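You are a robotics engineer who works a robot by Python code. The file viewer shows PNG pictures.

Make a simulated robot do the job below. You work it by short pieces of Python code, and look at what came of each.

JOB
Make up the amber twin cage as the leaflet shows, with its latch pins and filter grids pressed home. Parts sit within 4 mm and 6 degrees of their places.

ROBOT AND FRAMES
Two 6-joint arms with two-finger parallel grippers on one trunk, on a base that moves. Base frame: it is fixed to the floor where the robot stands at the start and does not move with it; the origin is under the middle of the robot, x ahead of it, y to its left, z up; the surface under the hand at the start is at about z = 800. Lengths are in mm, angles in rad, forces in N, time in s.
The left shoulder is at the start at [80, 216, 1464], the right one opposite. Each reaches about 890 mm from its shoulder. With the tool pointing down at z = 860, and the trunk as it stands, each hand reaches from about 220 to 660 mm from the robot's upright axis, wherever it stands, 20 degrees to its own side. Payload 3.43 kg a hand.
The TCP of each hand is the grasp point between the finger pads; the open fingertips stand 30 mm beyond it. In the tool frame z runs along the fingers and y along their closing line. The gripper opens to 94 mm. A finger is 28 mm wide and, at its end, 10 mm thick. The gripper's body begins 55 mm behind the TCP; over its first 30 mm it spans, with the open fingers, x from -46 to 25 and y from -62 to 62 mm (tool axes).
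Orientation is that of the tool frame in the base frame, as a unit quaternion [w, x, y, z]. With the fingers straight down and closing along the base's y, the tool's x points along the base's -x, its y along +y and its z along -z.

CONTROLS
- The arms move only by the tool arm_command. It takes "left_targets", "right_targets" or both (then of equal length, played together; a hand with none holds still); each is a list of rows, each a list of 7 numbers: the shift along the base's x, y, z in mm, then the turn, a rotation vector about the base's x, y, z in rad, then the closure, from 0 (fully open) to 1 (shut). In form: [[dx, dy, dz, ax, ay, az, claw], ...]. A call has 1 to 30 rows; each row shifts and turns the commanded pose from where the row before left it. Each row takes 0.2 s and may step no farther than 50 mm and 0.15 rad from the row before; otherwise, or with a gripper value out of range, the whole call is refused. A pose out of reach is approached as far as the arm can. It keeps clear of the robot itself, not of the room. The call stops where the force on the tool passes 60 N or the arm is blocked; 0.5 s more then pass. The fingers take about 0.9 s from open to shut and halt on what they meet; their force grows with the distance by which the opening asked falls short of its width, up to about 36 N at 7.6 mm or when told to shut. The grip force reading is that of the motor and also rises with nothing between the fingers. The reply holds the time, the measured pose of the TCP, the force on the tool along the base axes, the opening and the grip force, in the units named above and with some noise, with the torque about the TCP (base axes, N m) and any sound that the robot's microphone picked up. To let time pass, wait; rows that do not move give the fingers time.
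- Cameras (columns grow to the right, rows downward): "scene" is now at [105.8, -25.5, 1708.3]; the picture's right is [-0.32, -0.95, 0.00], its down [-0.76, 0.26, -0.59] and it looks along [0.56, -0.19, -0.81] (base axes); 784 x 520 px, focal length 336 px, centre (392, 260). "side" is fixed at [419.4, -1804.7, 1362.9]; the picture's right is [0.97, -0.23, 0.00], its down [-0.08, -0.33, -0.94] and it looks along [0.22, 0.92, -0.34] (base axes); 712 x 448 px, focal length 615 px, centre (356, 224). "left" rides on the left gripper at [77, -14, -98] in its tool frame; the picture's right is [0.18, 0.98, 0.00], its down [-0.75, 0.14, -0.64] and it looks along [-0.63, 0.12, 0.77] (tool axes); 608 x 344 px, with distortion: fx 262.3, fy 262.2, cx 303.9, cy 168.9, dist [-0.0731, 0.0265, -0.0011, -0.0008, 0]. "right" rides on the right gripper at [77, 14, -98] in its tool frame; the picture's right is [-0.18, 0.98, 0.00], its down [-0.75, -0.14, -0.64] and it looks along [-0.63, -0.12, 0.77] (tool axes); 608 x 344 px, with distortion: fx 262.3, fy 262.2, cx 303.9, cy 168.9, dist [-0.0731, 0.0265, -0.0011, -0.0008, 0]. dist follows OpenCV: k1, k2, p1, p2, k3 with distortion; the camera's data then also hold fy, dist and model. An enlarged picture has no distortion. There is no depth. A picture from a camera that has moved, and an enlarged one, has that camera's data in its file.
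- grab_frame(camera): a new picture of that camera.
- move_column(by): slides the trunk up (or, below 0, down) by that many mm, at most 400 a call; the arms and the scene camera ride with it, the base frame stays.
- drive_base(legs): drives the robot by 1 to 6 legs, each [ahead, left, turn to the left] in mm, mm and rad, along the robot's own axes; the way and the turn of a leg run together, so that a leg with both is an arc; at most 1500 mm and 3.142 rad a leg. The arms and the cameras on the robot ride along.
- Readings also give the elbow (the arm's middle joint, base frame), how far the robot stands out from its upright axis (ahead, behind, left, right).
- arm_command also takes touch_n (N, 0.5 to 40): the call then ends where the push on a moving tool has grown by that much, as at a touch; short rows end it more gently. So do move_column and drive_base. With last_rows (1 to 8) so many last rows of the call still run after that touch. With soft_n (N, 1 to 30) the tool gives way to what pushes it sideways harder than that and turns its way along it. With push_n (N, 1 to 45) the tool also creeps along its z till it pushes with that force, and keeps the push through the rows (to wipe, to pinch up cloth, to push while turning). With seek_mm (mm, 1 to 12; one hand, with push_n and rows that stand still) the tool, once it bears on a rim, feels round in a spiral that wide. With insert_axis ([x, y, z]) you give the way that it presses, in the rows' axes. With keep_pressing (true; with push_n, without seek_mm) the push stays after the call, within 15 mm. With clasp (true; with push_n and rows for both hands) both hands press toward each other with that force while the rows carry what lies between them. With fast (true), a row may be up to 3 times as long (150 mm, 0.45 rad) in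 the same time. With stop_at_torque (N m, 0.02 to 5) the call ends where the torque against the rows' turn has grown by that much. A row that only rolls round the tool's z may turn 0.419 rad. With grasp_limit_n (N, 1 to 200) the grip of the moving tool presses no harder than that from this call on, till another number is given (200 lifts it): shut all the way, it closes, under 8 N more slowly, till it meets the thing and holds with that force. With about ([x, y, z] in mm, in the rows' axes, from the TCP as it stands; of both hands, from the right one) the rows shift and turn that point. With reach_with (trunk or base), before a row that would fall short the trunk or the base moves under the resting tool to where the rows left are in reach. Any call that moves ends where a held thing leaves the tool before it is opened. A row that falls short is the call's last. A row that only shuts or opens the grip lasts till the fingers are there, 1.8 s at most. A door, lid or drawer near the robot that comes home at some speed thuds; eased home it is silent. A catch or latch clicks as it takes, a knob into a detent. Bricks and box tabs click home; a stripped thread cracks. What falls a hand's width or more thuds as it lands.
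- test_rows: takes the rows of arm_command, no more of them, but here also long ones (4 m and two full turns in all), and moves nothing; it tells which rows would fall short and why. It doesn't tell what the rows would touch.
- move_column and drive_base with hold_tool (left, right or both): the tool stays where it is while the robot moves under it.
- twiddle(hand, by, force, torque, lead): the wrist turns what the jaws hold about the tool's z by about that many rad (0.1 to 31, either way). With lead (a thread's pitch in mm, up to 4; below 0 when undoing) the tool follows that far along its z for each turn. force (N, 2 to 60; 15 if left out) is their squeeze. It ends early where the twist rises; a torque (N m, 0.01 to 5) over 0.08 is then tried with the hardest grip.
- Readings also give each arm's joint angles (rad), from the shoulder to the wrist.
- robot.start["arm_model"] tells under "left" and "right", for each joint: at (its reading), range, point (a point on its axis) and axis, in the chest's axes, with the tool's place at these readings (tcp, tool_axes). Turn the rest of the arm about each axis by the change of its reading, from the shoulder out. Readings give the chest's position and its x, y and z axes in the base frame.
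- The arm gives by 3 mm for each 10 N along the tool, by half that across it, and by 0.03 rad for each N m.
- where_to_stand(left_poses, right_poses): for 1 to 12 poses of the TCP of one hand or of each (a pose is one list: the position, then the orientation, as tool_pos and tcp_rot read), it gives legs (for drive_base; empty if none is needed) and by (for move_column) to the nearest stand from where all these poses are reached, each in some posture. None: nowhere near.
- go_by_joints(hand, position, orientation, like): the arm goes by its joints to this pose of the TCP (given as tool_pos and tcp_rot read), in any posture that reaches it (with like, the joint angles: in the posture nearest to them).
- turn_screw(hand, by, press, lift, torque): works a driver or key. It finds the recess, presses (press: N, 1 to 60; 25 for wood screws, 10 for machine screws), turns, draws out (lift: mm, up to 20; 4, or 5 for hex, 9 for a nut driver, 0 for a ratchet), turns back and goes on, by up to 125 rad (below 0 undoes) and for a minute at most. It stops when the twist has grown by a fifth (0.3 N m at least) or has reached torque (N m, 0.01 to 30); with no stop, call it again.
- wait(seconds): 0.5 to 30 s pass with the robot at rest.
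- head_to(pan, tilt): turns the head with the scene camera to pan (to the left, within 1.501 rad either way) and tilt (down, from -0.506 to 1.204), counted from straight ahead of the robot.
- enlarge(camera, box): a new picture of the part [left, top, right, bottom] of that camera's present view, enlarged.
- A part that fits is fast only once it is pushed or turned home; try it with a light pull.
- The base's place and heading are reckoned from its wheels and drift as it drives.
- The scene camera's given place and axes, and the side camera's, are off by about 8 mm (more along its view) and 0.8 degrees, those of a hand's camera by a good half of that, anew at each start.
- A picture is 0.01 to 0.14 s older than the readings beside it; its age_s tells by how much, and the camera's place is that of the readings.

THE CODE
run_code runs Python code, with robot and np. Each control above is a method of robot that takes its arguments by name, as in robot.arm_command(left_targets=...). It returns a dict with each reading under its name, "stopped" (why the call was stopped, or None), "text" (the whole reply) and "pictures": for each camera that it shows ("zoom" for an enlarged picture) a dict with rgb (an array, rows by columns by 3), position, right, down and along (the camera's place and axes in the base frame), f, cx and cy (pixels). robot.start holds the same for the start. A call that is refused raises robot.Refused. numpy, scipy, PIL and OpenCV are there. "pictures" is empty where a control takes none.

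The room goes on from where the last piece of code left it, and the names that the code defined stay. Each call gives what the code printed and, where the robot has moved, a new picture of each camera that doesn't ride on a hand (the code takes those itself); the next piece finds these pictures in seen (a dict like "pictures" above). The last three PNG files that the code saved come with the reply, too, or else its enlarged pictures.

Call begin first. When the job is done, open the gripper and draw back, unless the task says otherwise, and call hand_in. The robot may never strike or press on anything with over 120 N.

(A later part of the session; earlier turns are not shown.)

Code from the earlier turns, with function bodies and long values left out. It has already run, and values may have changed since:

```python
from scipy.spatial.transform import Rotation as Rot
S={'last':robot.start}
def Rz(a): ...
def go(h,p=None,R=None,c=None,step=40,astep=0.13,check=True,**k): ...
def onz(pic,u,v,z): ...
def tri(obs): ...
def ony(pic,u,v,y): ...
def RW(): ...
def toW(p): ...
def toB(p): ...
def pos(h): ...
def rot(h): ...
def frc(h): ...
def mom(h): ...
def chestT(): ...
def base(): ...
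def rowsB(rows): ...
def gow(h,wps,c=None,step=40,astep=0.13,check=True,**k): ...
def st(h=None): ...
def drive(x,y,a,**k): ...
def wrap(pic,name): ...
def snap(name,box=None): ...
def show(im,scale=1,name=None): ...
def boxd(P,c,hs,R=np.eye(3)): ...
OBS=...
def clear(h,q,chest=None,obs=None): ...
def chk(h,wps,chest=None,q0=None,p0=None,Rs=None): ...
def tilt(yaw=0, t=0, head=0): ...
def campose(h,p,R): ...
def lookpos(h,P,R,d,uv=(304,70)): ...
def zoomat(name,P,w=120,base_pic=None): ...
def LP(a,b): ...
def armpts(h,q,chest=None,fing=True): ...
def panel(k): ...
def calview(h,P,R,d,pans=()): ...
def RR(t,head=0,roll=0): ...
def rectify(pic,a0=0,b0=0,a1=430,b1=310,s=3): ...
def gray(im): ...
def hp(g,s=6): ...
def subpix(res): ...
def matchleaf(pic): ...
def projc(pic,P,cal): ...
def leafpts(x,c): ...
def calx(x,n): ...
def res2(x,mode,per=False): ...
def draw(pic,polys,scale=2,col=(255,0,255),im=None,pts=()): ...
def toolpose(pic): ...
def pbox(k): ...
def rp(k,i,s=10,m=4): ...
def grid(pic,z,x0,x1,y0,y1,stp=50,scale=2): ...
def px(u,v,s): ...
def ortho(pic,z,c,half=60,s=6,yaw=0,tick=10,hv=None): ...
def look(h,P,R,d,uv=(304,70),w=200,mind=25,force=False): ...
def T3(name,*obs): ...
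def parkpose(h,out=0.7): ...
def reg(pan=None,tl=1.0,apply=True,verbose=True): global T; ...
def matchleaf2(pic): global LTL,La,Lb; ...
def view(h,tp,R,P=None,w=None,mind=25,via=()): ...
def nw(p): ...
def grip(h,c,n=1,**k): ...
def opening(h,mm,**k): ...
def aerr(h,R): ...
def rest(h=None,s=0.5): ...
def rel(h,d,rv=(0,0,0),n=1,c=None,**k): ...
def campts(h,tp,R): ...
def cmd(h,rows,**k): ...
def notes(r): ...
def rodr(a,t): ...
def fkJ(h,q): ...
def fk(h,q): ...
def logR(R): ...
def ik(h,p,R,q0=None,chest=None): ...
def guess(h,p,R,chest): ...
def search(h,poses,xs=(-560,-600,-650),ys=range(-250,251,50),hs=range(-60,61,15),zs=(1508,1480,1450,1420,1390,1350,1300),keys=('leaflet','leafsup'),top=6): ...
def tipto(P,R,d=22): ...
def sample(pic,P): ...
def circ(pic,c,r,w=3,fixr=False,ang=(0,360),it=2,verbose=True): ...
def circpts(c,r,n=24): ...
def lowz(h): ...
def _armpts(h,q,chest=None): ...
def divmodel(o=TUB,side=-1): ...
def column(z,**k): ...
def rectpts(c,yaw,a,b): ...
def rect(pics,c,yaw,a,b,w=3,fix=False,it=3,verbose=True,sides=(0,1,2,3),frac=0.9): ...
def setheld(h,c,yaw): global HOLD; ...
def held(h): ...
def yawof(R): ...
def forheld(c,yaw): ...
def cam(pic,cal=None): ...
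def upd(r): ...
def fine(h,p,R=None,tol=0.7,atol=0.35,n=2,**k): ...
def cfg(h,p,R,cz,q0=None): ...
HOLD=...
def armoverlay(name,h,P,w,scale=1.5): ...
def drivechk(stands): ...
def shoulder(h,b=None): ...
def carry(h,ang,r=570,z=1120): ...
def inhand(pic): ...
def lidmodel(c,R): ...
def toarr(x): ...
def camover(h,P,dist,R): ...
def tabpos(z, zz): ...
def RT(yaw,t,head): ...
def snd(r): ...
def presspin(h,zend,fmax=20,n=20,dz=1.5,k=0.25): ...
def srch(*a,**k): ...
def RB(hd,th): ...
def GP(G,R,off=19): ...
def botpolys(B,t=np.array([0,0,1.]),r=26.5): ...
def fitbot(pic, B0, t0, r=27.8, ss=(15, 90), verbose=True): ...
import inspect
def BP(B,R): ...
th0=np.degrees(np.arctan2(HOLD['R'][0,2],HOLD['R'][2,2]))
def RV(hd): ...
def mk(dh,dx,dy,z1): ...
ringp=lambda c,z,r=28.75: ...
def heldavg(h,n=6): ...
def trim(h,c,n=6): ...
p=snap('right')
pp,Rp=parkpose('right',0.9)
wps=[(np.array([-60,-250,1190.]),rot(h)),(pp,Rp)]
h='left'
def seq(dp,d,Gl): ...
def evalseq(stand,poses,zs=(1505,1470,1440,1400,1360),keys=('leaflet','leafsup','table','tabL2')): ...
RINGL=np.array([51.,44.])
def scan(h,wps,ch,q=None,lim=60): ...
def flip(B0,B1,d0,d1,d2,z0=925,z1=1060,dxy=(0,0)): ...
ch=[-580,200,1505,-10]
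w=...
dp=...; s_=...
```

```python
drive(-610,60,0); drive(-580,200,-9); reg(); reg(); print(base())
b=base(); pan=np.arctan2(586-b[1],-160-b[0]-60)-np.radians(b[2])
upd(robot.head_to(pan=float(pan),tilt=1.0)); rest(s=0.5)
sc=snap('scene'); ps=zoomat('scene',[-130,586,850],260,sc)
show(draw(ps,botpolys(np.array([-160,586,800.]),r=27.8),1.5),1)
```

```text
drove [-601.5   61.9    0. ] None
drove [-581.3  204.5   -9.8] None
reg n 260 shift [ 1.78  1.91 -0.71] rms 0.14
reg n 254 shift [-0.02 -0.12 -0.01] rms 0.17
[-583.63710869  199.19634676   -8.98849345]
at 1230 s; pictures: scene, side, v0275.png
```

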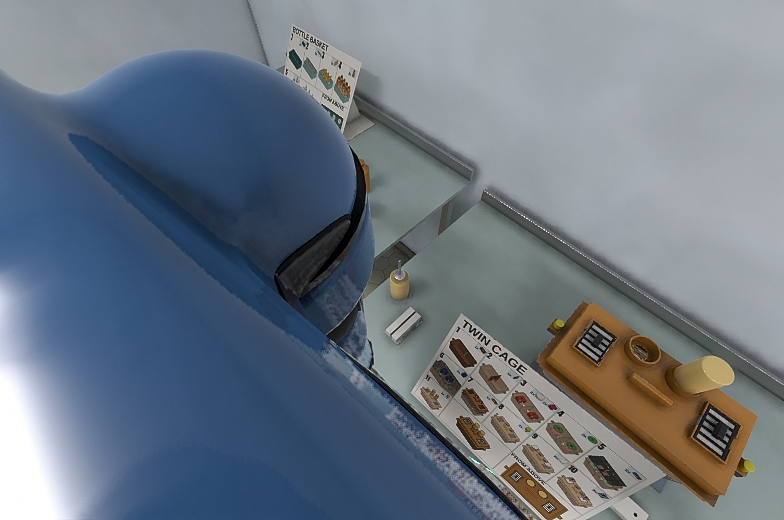

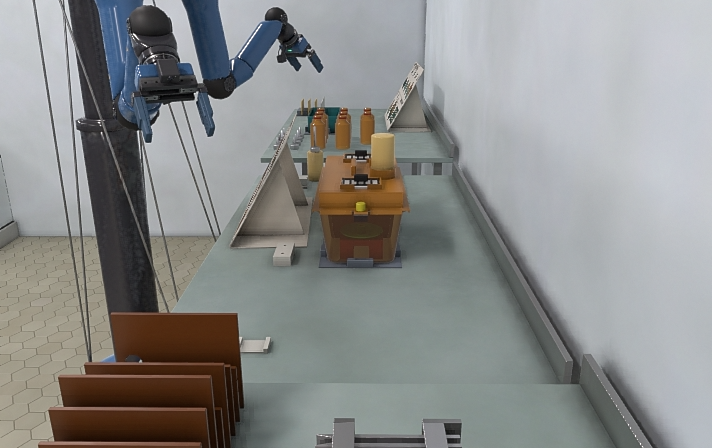

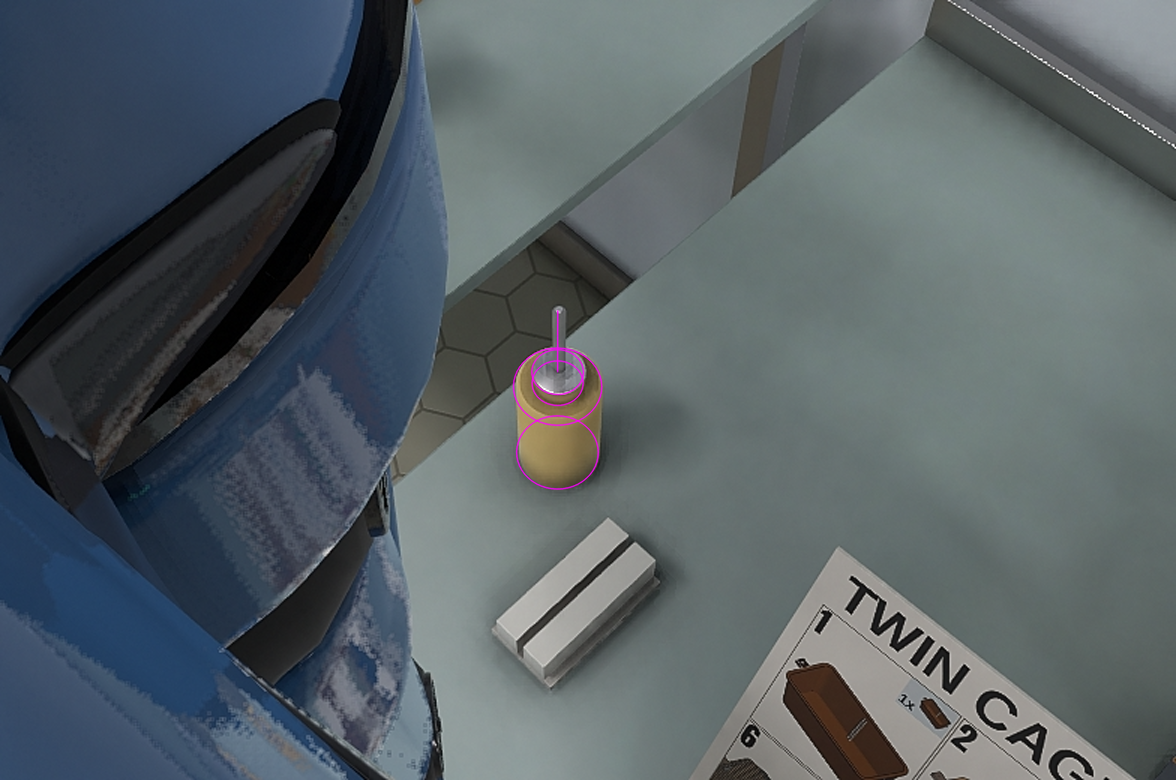

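```python
h='left'
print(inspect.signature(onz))
for nm,uv,z in [('base corner',(551,688),800),('base corner2',(491,630),800),('base c3',(660,582),800)]:
    print(nm,onz(ps,np.array(uv)/1.5,z).round())
for z in (815,825,835):
    print(z,[onz(ps,np.array(uv)/1.5,z).round()[:2].tolist() for uv in [(543,672),(498,621),(610,518),(655,561)]])
OBS['holder']=([-230,500,815],[55,30,15],np.eye(3))
dp=-6; G0=np.array([-160,586,852.]); Rp=RB(dp,62)
b=base(); ch=[b[0],b[1],1470,b[2]]
st(h)
wps=[(np.array([-230,640,1080.]),RB(15,50)),GP(G0-150*Rp[:,2]+[0,0,40],Rp),GP(G0-90*Rp[:,2],Rp)]
print(chk(h,wps)); scan(h,wps+[GP(G0,Rp)],ch,q=np.array(S['last']['left_joint angles']))
s_=seq(dp,-10,(-110,580)); scan(h,s_['lay'],[b[0],b[1],1450,b[2]],q=np.array([1.23,-0.22,0,1.29,1.32,-0.92,1.28]))
```

```text
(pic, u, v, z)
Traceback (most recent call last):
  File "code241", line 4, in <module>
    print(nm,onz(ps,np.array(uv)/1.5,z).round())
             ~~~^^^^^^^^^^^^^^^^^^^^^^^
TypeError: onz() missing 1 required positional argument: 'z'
at 1230 s; pictures: none, as the robot has not moved
```

```python
for nm,uv,z in [('base corner',(551,688),800),('base corner2',(491,630),800),('base c3',(660,582),800)]:
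    print(nm,onz(ps,*(np.array(uv)/1.5),z).round())
for z in (815,825,835):
    print(z,[onz(ps,*(np.array(uv)/1.5),z).round()[:2].tolist() for uv in [(543,672),(498,621),(610,518),(655,561)]])
OBS['holder']=([-230,500,815],[55,30,15],np.eye(3))
dp=-6; G0=np.array([-160,586,852.]); Rp=RB(dp,62)
b=base(); ch=[b[0],b[1],1470,b[2]]
st(h)
wps=[(np.array([-230,640,1080.]),RB(15,50)),GP(G0-150*Rp[:,2]+[0,0,40],Rp),GP(G0-90*Rp[:,2],Rp)]
print(chk(h,wps)); scan(h,wps+[GP(G0,Rp)],ch,q=np.array(S['last']['left_joint angles']))
s_=seq(dp,-10,(-110,580)); scan(h,s_['lay'],[b[0],b[1],1450,b[2]],q=np.array([1.23,-0.22,0,1.29,1.32,-0.92,1.28]))
```

```text
base corner [-277.  472.  800.]
base corner2 [-278.  526.  800.]
base c3 [-177.  473.  800.]
815 [[-277.0, 479.0], [-274.0, 523.0], [-173.0, 523.0], [-174.0, 482.0]]
825 [[-279.0, 477.0], [-277.0, 520.0], [-177.0, 520.0], [-177.0, 479.0]]
835 [[-282.0, 474.0], [-279.0, 517.0], [-180.0, 517.0], [-181.0, 477.0]]
left p [-200.4  763.4 1177.1] z [ 0.405  0.548 -0.732] yaw 53.7 F [ 0.1 -0.6 -0.7] M [ 0.04  0.01 -0.03] gap 93.8 gf 0.1 j [ 1.1   0.04  0.    2.25  0.01 -1.54 -0.  ]
stopped None t 1230.1 base [-583.6  199.2   -9. ] chestz 1506.0
(0.0, {'botL': 43, 'tabL2': 44, 'holder': 53}, array([ 1.58, -0.27,  0.  ,  1.48,  1.12, -1.36,  1.27]))
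   [-230.  640. 1080.] 0.0 [ 1.31 -0.34  0.    2.33  0.65 -1.39  2.34] {}
   [-308.  602.  971.] 0.0 [ 1.81 -0.36  0.    1.89  1.07 -1.71  1.45] {'tabL2': 49}
   [-256.  596.  903.] 0.0 [ 1.56 -0.32  0.    1.64  1.11 -1.4   1.37] {'botL': 43, 'tabL2': 52, 'holder': 53}
   [-177.  588.  861.] 0.0 [ 1.22 -0.23  0.    1.42  1.21 -1.06  1.39] {'table': 40, 'botL': 11, 'holder': 12}
   [-127.  583.  917.] 0.0 [ 1.07 -0.21  0.    1.66  1.08 -1.09  1.7 ] {'botL': -21, 'tabL2': 59}
   [-115.  581.  906.] 0.0 [ 0.73 -0.01  0.    1.74  0.2  -1.51  2.4 ] {'botL': -29}
   [-101.  578.  885.] 0.0 [ 0.49  0.41  0.    1.06 -0.24 -1.9   2.6 ] {'table': 55, 'botL': 19, 'holder': 55}
   [-101.  578.  845.] 0.0 [ 0.49  0.46  0.    0.85 -0.23 -1.74  2.64] {'table': 15, 'botL': 19, 'holder': 44}
   [-128.  583.  847.] 0.0 [ 0.71  0.02  0.    1.54  0.12 -1.43  2.41] {'table': 15, 'botL': -61, 'holder': 29}
   [-155.  588.  840.] 0.0 [ 1.08 -0.18  0.    1.5   0.91 -1.05  1.68] {'table': 15, 'botL': -21, 'tabL2': 55, 'holder': 13}
at 1230 s; pictures: none, as the robot has not moved
```

```python
column(1460)
r=gow(h,wps[:2],step=35); r=gow(h,wps[2:],step=25); st(h)
p=snap('left'); show(draw(p,botpolys(np.array([-160,586,800.]),r=27.8),2),1)
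```

```text
Traceback (most recent call last):
  File "code243", line 2, in <module>
    r=gow(h,wps[:2],step=35); r=gow(h,wps[2:],step=25); st(h)
  File "code11", line 35, in gow
    if 'fall short' in t: raise Exception(t)
                          ^^^^^^^^^^^^^^^^^^
Exception: left hand would fall short: row 19, 20, 21, 22, 23, 24, 25 (row 19: the arm would meet the robot's body; short by 4.0 mm and 0.087 rad; the last pose is in reach with the trunk moved by -550.0 mm; with reach_with the robot looks for a place from which the rows are in reach)
at 1231 s; pictures: scene, side
```

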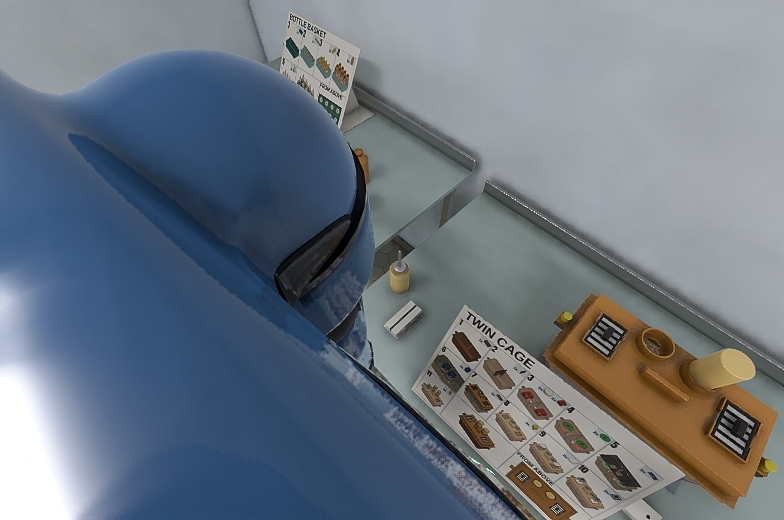

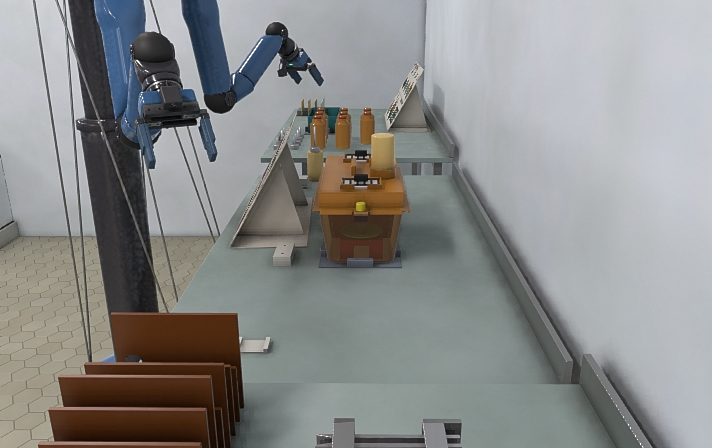

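```python
def tst(h,stand,cz,wps):
    b=base(); c0=S['last']['chest position'][2]; Rr=Rz(b[2]-stand[2])
    W=[(Rr@(np.array(p,float)-[stand[0],stand[1],cz])+[b[0],b[1],c0],Rr@R) for p,R in wps]
    rows=[]; p=pos(h); R=rot(h)
    for P,Q in W:
        rows.append([*(P-p),*Rot.from_matrix(Q@R.T).as_rotvec(),0]); p=P; R=Q
    return robot.test_rows(**{h+'_targets':rowsB(rows)})['text'][:230]
def full(dp,d,Gl):
    Rp=RB(dp,62)
    return [(np.array([-230,640,1080.]),RB(25,50)),GP(G0-110*Rp[:,2]+[0,0,30],Rp),GP(G0-70*Rp[:,2],Rp),GP(G0,Rp)]+seq(dp,d,Gl)['lay']
for stand in [(-640,205,-9),(-670,205,-5),(-650,205,5),(-620,205,10)]:
    for cz in (1440,1400):
        w=full(0,-10,(-105,580)); e=evalseq(stand,w,zs=(cz,),keys=('leaflet','leafsup','table','tabL2'))
        print(stand,cz,e and (e[0],e[2][:,3].min()),tst(h,stand,cz,w))
```

```text
(-640, 205, -9) 1440 None left hand would fall short: row 1, 2, 3, 4, 5, 6 (row 1: the arm would meet the robot's body; short by 11.0 mm and 0.209 rad; another posture of the arm reaches the last pose; with reach_with the robot looks for a place from which
(-640, 205, -9) 1400 (55, np.float64(0.7)) left hand would fall short: row 2, 3, 4, 5, 6 (row 2: the arm would meet the robot's body; short by 149.0 mm and 0.471 rad; another posture of the arm reaches the last pose; with reach_with the robot looks for a place from which t
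(-670, 205, -5) 1440 None left hand would fall short: row 2, 3, 4, 5, 8, 9 (row 2: the arm would meet the robot's body; short by 139.0 mm and 0.436 rad; another posture of the arm reaches the last pose; with reach_with the robot looks for a place from whic
(-670, 205, -5) 1400 None left hand would fall short: row 2, 3, 4, 5, 8 (row 2: the arm would meet the robot's body; short by 120.0 mm and 0.384 rad; another posture of the arm reaches the last pose; with reach_with the robot looks for a place from which t
(-650, 205, 5) 1440 None left hand would fall short: row 2, 3, 4, 7, 8, 9 (row 2: the arm would meet the robot's body; short by 112.0 mm and 0.349 rad; another posture of the arm reaches the last pose; with reach_with the robot looks for a place from whic
(-650, 205, 5) 1400 None left hand would fall short: row 2, 3, 4, 8 (row 2: the arm would meet the robot's body; short by 99.0 mm and 0.314 rad; another posture of the arm reaches the last pose; with reach_with the robot looks for a place from which the r
(-620, 205, 10) 1440 None left hand would fall short: row 2, 3, 4, 7, 8, 9 (row 2: the arm would meet the robot's body; short by 112.0 mm and 0.349 rad; another posture of the arm reaches the last pose; with reach_with the robot looks for a place from whic
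(-620, 205, 10) 1400 None left hand would fall short: row 2, 3, 4, 8 (row 2: the arm would meet the robot's body; short by 101.0 mm and 0.314 rad; another posture of the arm reaches the last pose; with reach_with the robot looks for a place from which the
at 1231 s; pictures: scene, side
```

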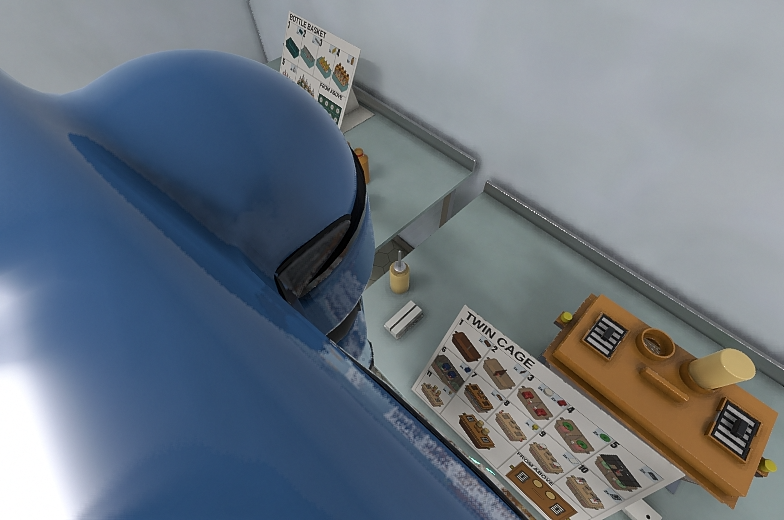

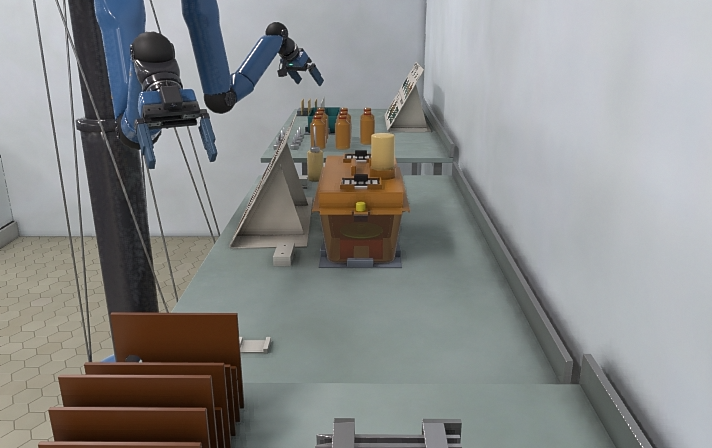

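```python
p=snap('left'); show(p['rgb'],2)
upd(robot.head_to(pan=1.2,tilt=0.9)); rest(s=0.5); sc=snap('scene')
show(ortho(p,800,[-150,800],half=300,s=1.6,tick=50),1)
for dp in (-20,-35,-50,-65):
    Rp=RB(dp,62); print(dp); 
    for stand in [(-584,199,-9),(-640,205,-9)]:
        w=full(dp,dp,(-110,585)); w[0]=(np.array([-230,700,1080.]),RB(dp/2+10,50))
        e=evalseq(stand,w,zs=(1420,),keys=('leaflet','leafsup','table'))
        print(stand,e and (e[0],e[2][:,3].min(),e[2][:,1].round(2)),tst(h,stand,1420,w)[:150])
```

```text
-20
(-584, 199, -9) (60, np.float64(1.06), array([-0.01, -0.18, -0.18, -0.16, -0.13,  0.03,  0.37,  0.39,  0.04, -0.11])) every row is in reach
(-640, 205, -9) (73, np.float64(0.69), array([ 0.02, -0.17, -0.15, -0.09, -0.04,  0.15,  0.56,  0.62,  0.17, -0.02])) every row is in reach
-35
(-584, 199, -9) (48, np.float64(1.16), array([ 0.04,  0.02,  0.  , -0.02,  0.02,  0.07,  0.31,  0.33,  0.08,  0.04])) every row is in reach
(-640, 205, -9) (59, np.float64(0.85), array([0.07, 0.04, 0.04, 0.05, 0.1 , 0.19, 0.49, 0.52, 0.2 , 0.13])) every row is in reach
-50
(-584, 199, -9) None left hand would fall short: row 1, 2, 3 (row 1: joint 5 at its end (1 is at the shoulder); short by 38.0 mm and 1.222 rad; another posture of the arm 
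(-640, 205, -9) (50, np.float64(1.0), array([0.12, 0.25, 0.24, 0.21, 0.26, 0.24, 0.41, 0.43, 0.24, 0.3 ])) every row is in reach
-65
(-584, 199, -9) None left hand would fall short: row 1, 2, 3, 4 (row 1: joint 5 at its end (1 is at the shoulder); short by 43.0 mm and 1.361 rad; another posture of the a
(-640, 205, -9) None left hand would fall short: row 1, 2 (row 1: joint 5 at its end (1 is at the shoulder); short by 42.0 mm and 1.274 rad; another posture of the arm rea
at 1233 s; pictures: scene, side, v0276.png, v0277.png
```

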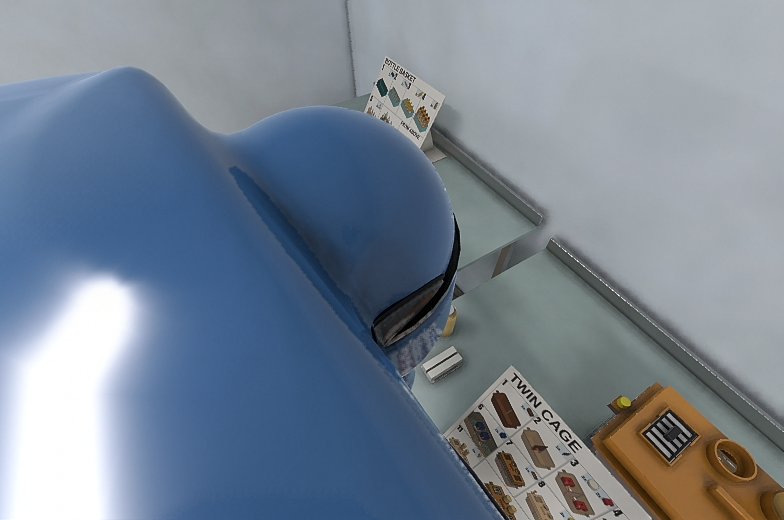

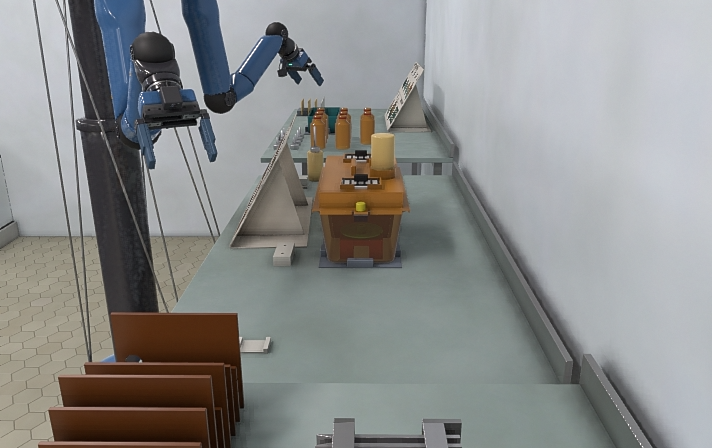

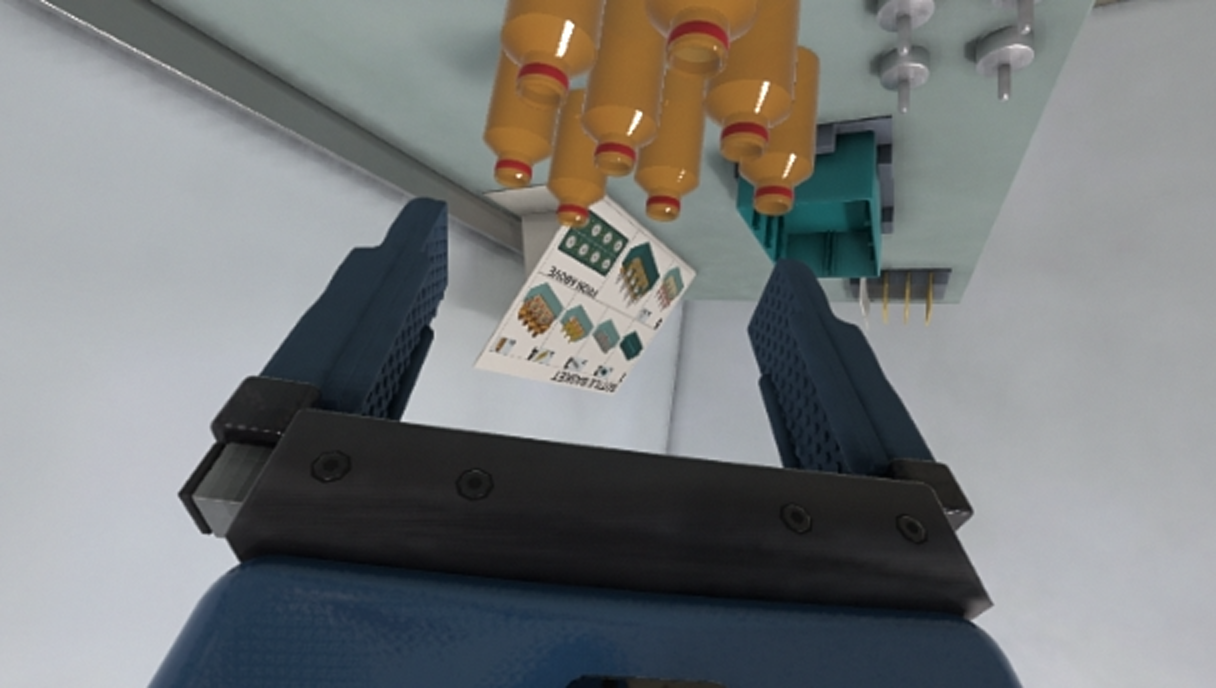

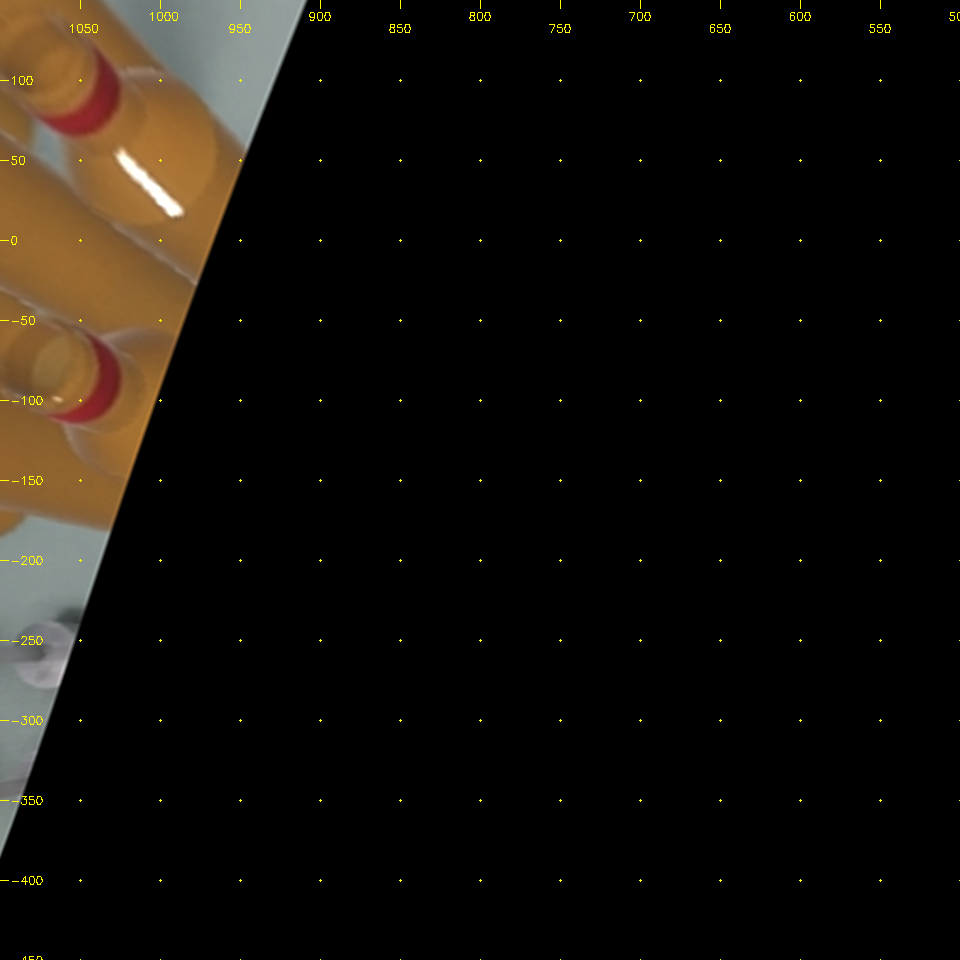

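```python
OBS['tabL2']=([-20,1100,785],[350,390,15],np.eye(3))
OBS['nbBot']=([-60,1000,888],[130,190,88],np.eye(3)); OBS['nbCap']=([-290,1000,835],[80,190,35],np.eye(3))
dp=-25; Rp=RB(dp,62)
column(1430)
wps=[(np.array([-230,700,1080.]),RB(10,50)),(np.array([-270,660,1010.]),RB(-15,58)),GP(G0-120*Rp[:,2]+[0,0,25],Rp),GP(G0-90*Rp[:,2],Rp)]
print(chk(h,wps))
r=gow(h,wps[:2],step=35); r=gow(h,wps[2:],step=25); st(h)
upd(robot.head_to(pan=0.7,tilt=1.0))
p=snap('left'); show(draw(p,botpolys(np.array([-160,586,800.]),r=27.8),2),1)
```

```text
(0.0, {'botL': 45}, array([ 1.54, -0.1 ,  0.  ,  1.59,  1.05, -1.75,  1.38]))
left p [-247.9  626.4  903.5] z [ 0.801 -0.368 -0.472] yaw 155.3 F [-1.2  0.4  0. ] M [ 0.05 -0.02  0.03] gap 93.8 gf 0.1 j [ 1.54 -0.11  0.    1.6   1.05 -1.75  1.38]
stopped None t 1241.0 base [-583.6  199.2   -9. ] chestz 1427.4
at 1242 s; pictures: scene, side, v0278.png
```

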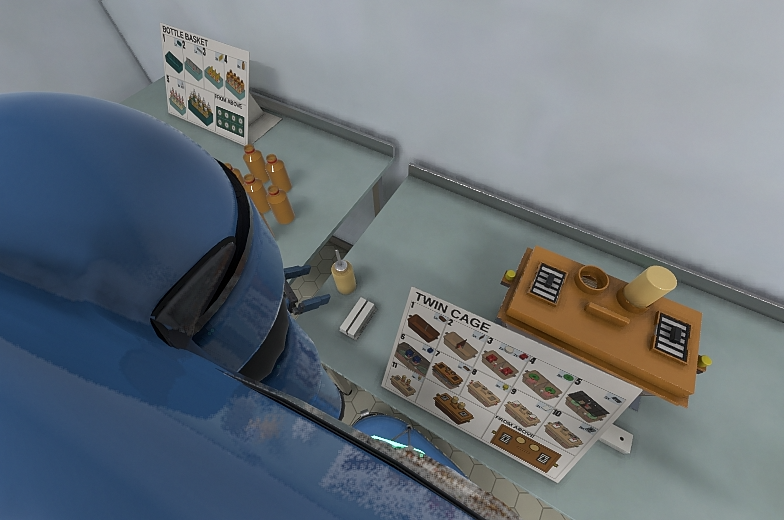

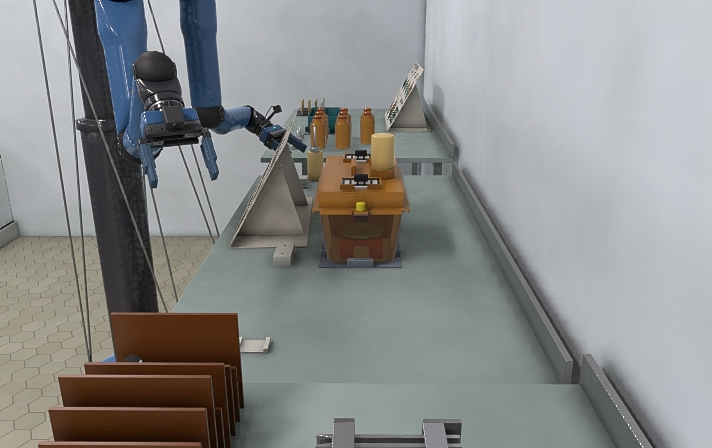

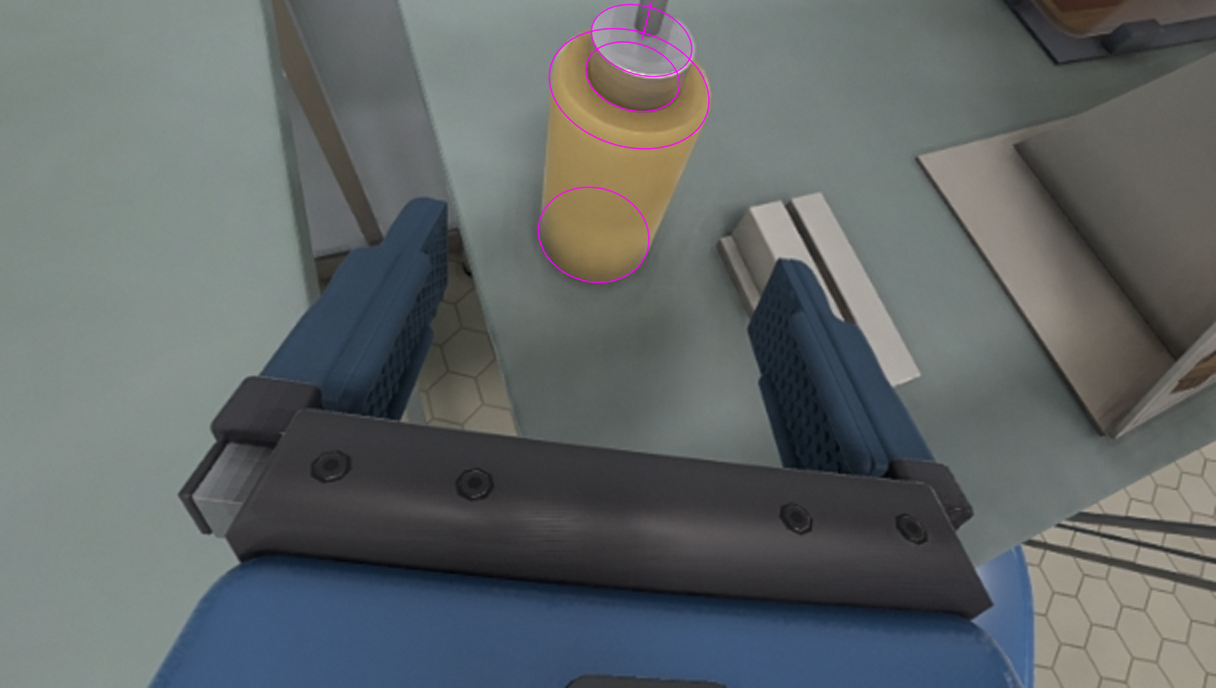

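```python
G0=np.array([-160,585.7,852.])
r=go(h,*GP(G0,Rp),step=12,touch_n=3); st(h)
p=snap('left'); show(draw(p,botpolys(np.array([-160,586,800.]),r=27.8),2),1)
```

```text
left p [-175.   593.7  860.6] z [ 0.797 -0.377 -0.473] yaw 154.7 F [0.5 0.  0. ] M [-0.    0.02  0.01] gap 93.8 gf 0.0 j [ 1.29 -0.09  0.    1.44  1.09 -1.47  1.38]
stopped None t 1246.5 base [-583.6  199.2   -9. ] chestz 1427.4
at 1246 s; pictures: scene, side, v0279.png
```

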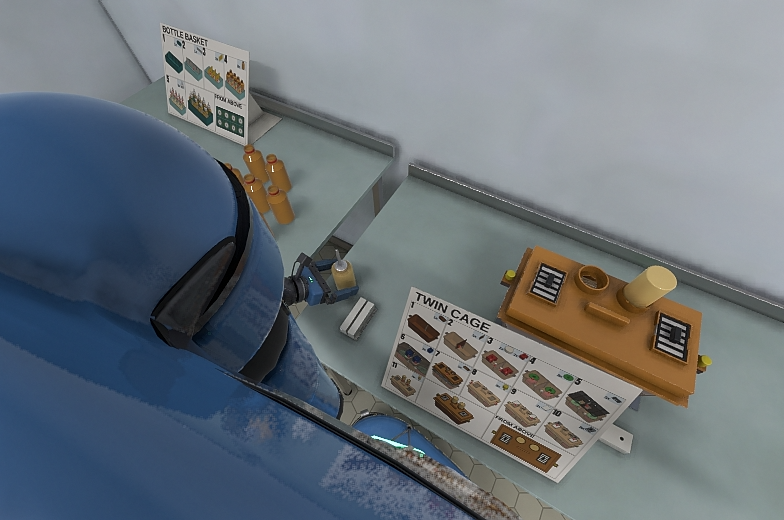

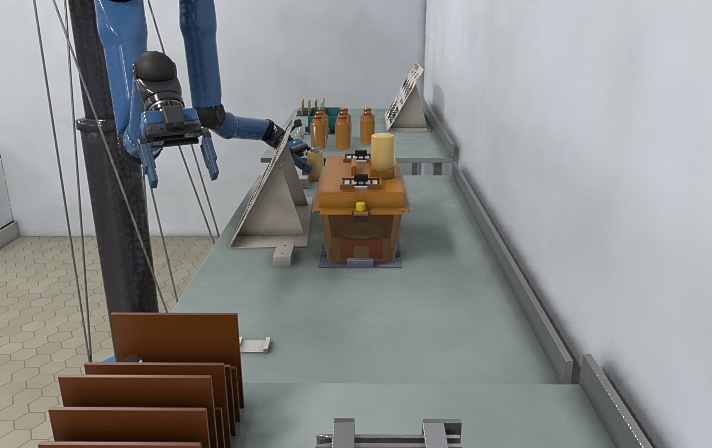

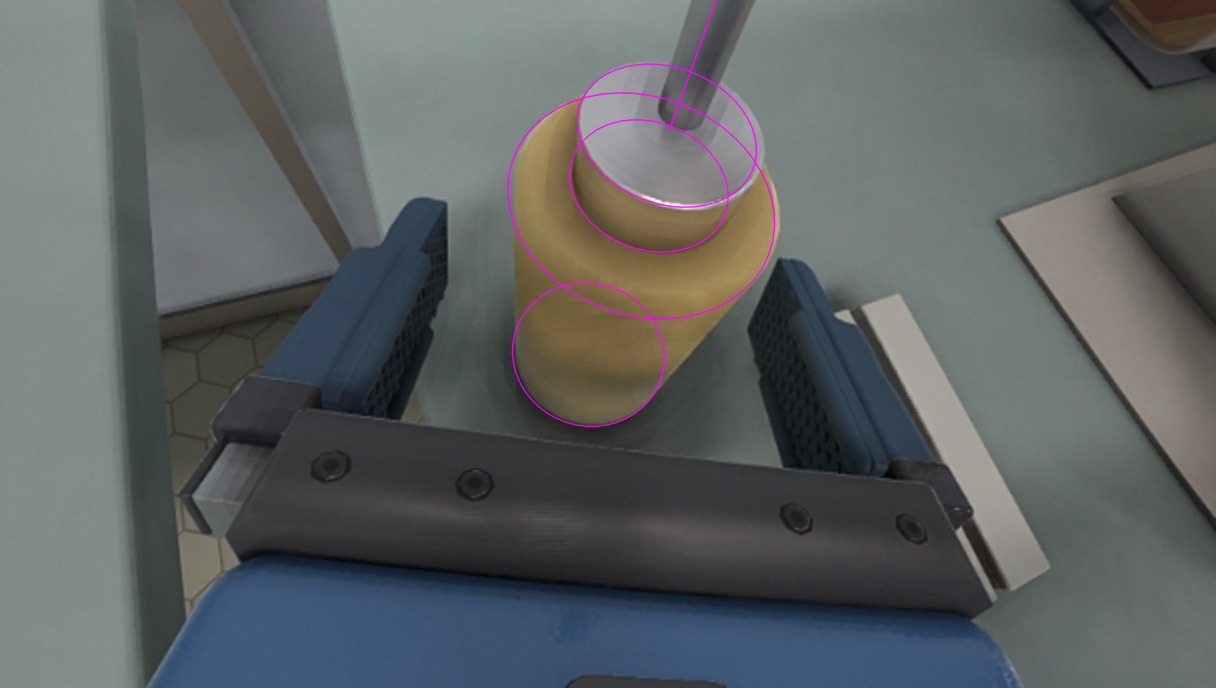

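```python
rel(h,[-0.35,-0.75,0]); opening(h,64); grip(h,1,grasp_limit_n=8); grip(h,1,grasp_limit_n=200); rest(s=0.5); st(h)
Bc=np.array([-160.3,585.3,800]); setheld(h,Bc,0)
r=rel(h,[0,0,70],n=5); st(h); print(rest(h))
B,Rb=held(h); p=snap('left'); show(draw(p,botpolys(B,Rb[:,2],27.8),2),1)
d=-25; Gl=np.array([-95,565,828.]); dv=np.array([np.cos(np.radians(d)),np.sin(np.radians(d)),0])
lay=[GP(Gl+[0,0,90],RB(d,62)),GP(Gl+[0,0,75],RB(d,32)),GP(Gl+[0,0,60],RB(d,2)),GP(Gl+[0,0,40],RB(d,-28))]
print(chk(h,lay+[GP(Gl,RB(d,-28))]))
```

```text
left p [-175.5  593.2  859.7] z [ 0.797 -0.375 -0.473] yaw 154.8 F [-0.2 -0.1  0.9] M [-0.01  0.04  0.01] gap 54.8 gf 35.6 j [ 1.29 -0.09  0.    1.44  1.09 -1.47  1.37]
stopped None t 1250.4 base [-583.6  199.2   -9. ] chestz 1427.4
held [-44.52   0.6   43.38]
left p [-175.5  591.2  930.4] z [ 0.796 -0.376 -0.475] yaw 154.8 F [ 0.4  0.5 -2.1] M [0.02 0.05 0.03] gap 54.8 gf 35.8 j [ 1.28 -0.14  0.    1.72  1.08 -1.57  1.58]
stopped None t 1251.8 base [-583.6  199.2   -9. ] chestz 1427.3
[ 0.53394549 -0.07001579 -3.        ]
(0.0, {'leaflet': 44, 'table': 15, 'botL': -42, 'holder': 46}, array([ 0.42,  0.41,  0.  ,  1.02, -0.31, -1.8 ,  2.43]))
at 1252 s; pictures: scene, side, v0280.png
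```

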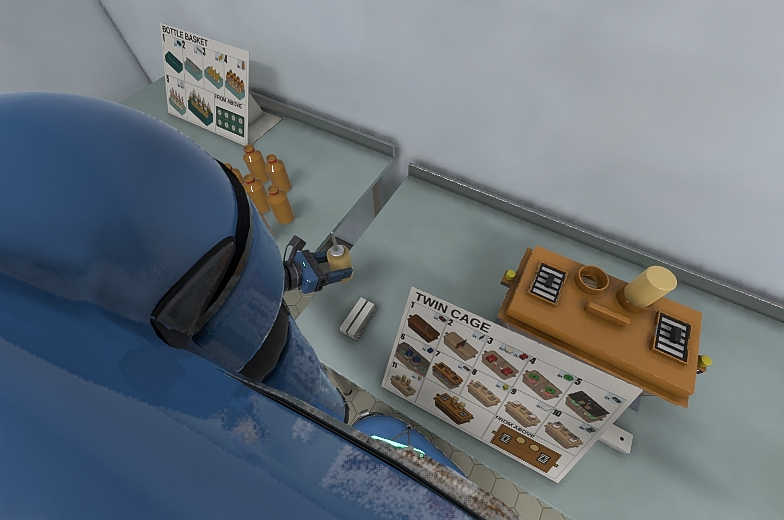

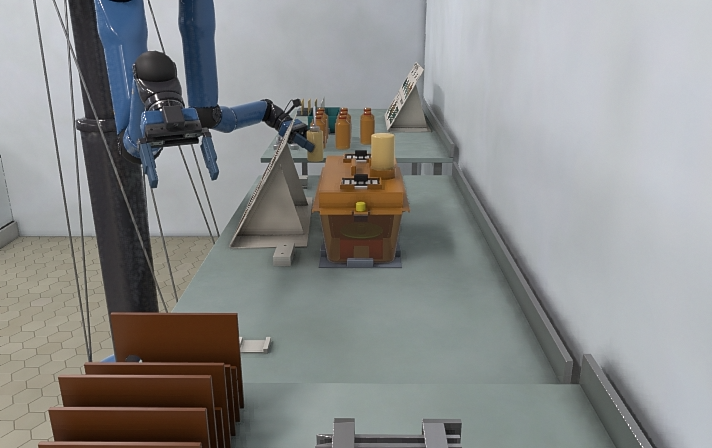

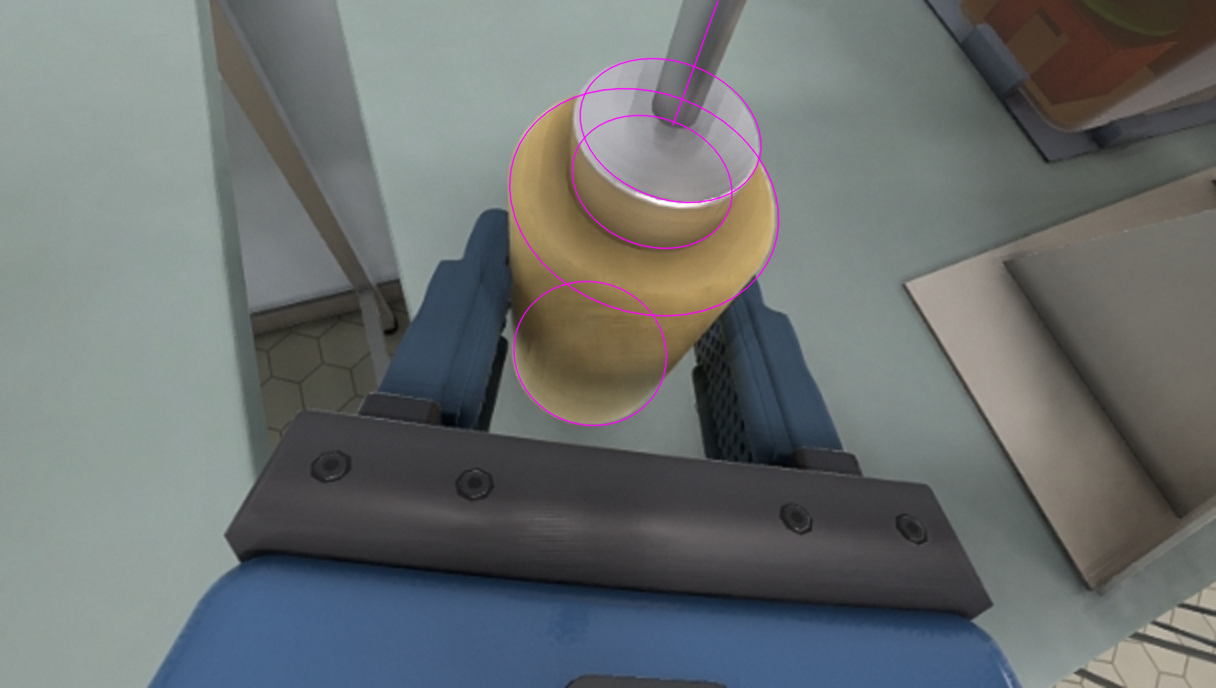

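```python
OBS.pop('botL',None)
Gl=np.array([-100,572,828.])
lay=[GP(Gl+[0,0,90],RB(d,62)),GP(Gl+[0,0,75],RB(d,32)),GP(Gl+[0,0,60],RB(d,2)),GP(Gl+[0,0,25],RB(d,-28))]
print(chk(h,lay+[GP(Gl,RB(d,-28))]))
r=gow(h,lay,step=25,astep=0.10); st(h)
B,Rb=held(h); print(B.round(1),Rb[:,2].round(3)); p=snap('left'); show(draw(p,botpolys(B,Rb[:,2],27.8),2),1)
```

```text
(0.0, {'leaflet': 48, 'table': 15, 'holder': 41}, array([ 0.43,  0.39,  0.  ,  1.04, -0.32, -1.8 ,  2.41]))
left p [-91.3 568.  869.1] z [-0.418  0.189 -0.889] yaw 155.1 F [-0.3  0.2 -2.7] M [-0.   -0.02  0.01] gap 54.8 gf 34.8 j [ 0.44  0.37  0.    1.16 -0.32 -1.89  2.38]
stopped None t 1257.0 base [-583.6  199.2   -9. ] chestz 1427.0
[-145.5  592.4  851. ] [ 0.906 -0.422  0.017]
at 1257 s; pictures: scene, side, v0281.png
```

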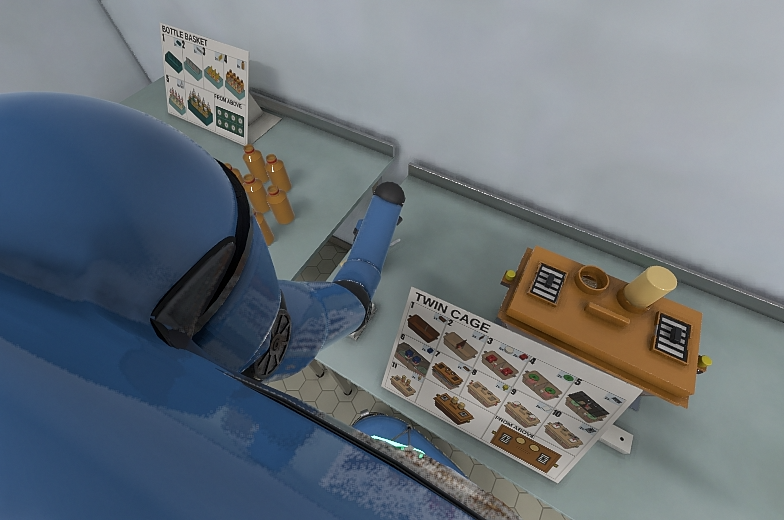

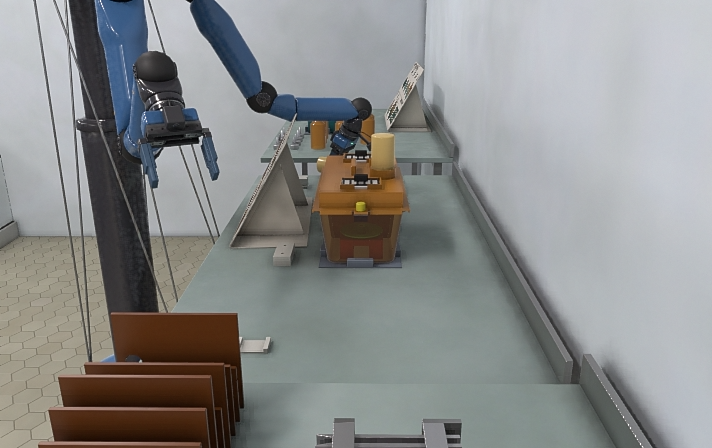

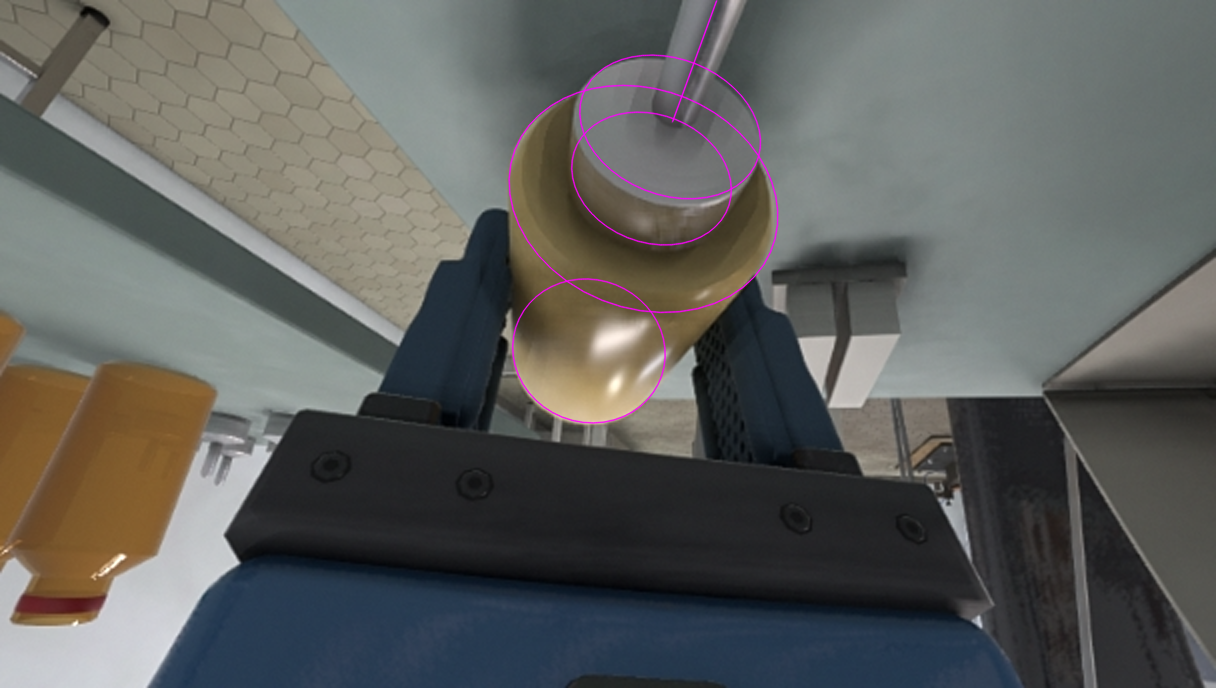

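```python
B,Rb=held(h); rv=np.cross(Rb[:,2],dv); print(np.degrees(rv))
rel(h,[0,0,-12],rv=np.degrees(rv)*[1,1,0],n=2); B,Rb=held(h); print(B.round(1),Rb[:,2].round(3))
r=rel(h,[0,0,-(B[2]-824)],n=12,touch_n=2); print(rest(h),mom(h)); B,Rb=held(h); print(B.round(1),Rb[:,2].round(3))
```

```text
[ 0.39988767  0.85756188 -0.01293419]
[-145.3  593.2  840.6] [ 0.906 -0.424 -0.003]
  >> stopped in row 12 (left hand): the force on the tool changed by as much as was asked; 
[ 0.16902435  0.14639252 -2.9       ] [-0.04844412 -0.01237607 -0.02      ]
[-146.4  593.7  827. ] [ 0.906 -0.424 -0.003]
at 1261 s; pictures: scene, side
```

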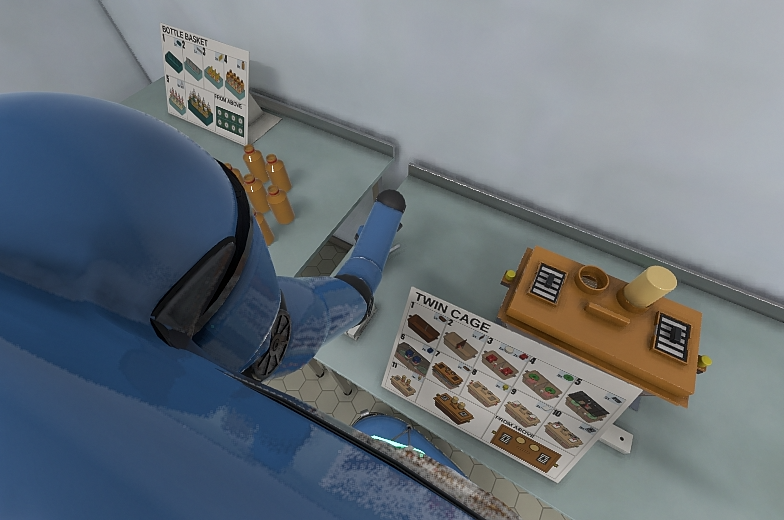

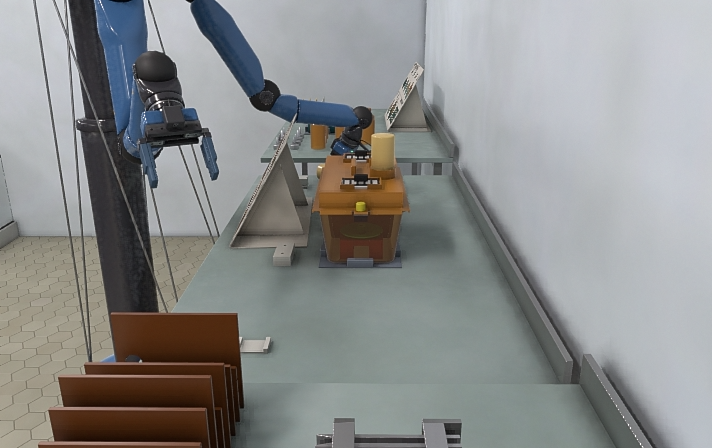

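```python
for i in range(4):
    rel(h,[0,0,-0.5]); f=rest(h); print(held(h)[0].round(1),f.round(1))
    if f[2]>-0.8: break
B,Rb=held(h); BL=B.copy(); BL[2]=827.5; tL=Rb[:,2].copy(); tL[2]=0; tL/=np.linalg.norm(tL)
opening(h,60); opening(h,66); rest(s=1); p1=snap('left'); rest(s=1.5); p2=snap('left'); st(h)
show(draw(p2,botpolys(BL,tL,27.8),2),1); print(np.abs(p1['rgb'].astype(float)-p2['rgb']).mean())
```

```text
[-146.3  592.7  826.9] [-0.3 -0.1 -2. ]
[-146.7  592.7  826.9] [1.7 0.6 1. ]
left p [-92.9 568.2 842.8] z [-0.433  0.2   -0.879] yaw 154.9 F [-0.6 -1.3 -0.9] M [0.   0.02 0.  ] gap 66.0 gf 0.0 j [ 0.43  0.4   0.    1.02 -0.32 -1.8   2.42]
stopped None t 1267.6 base [-583.6  199.2   -9. ] chestz 1426.7
3.0318635888412895
at 1268 s; pictures: scene, side, v0282.png
```

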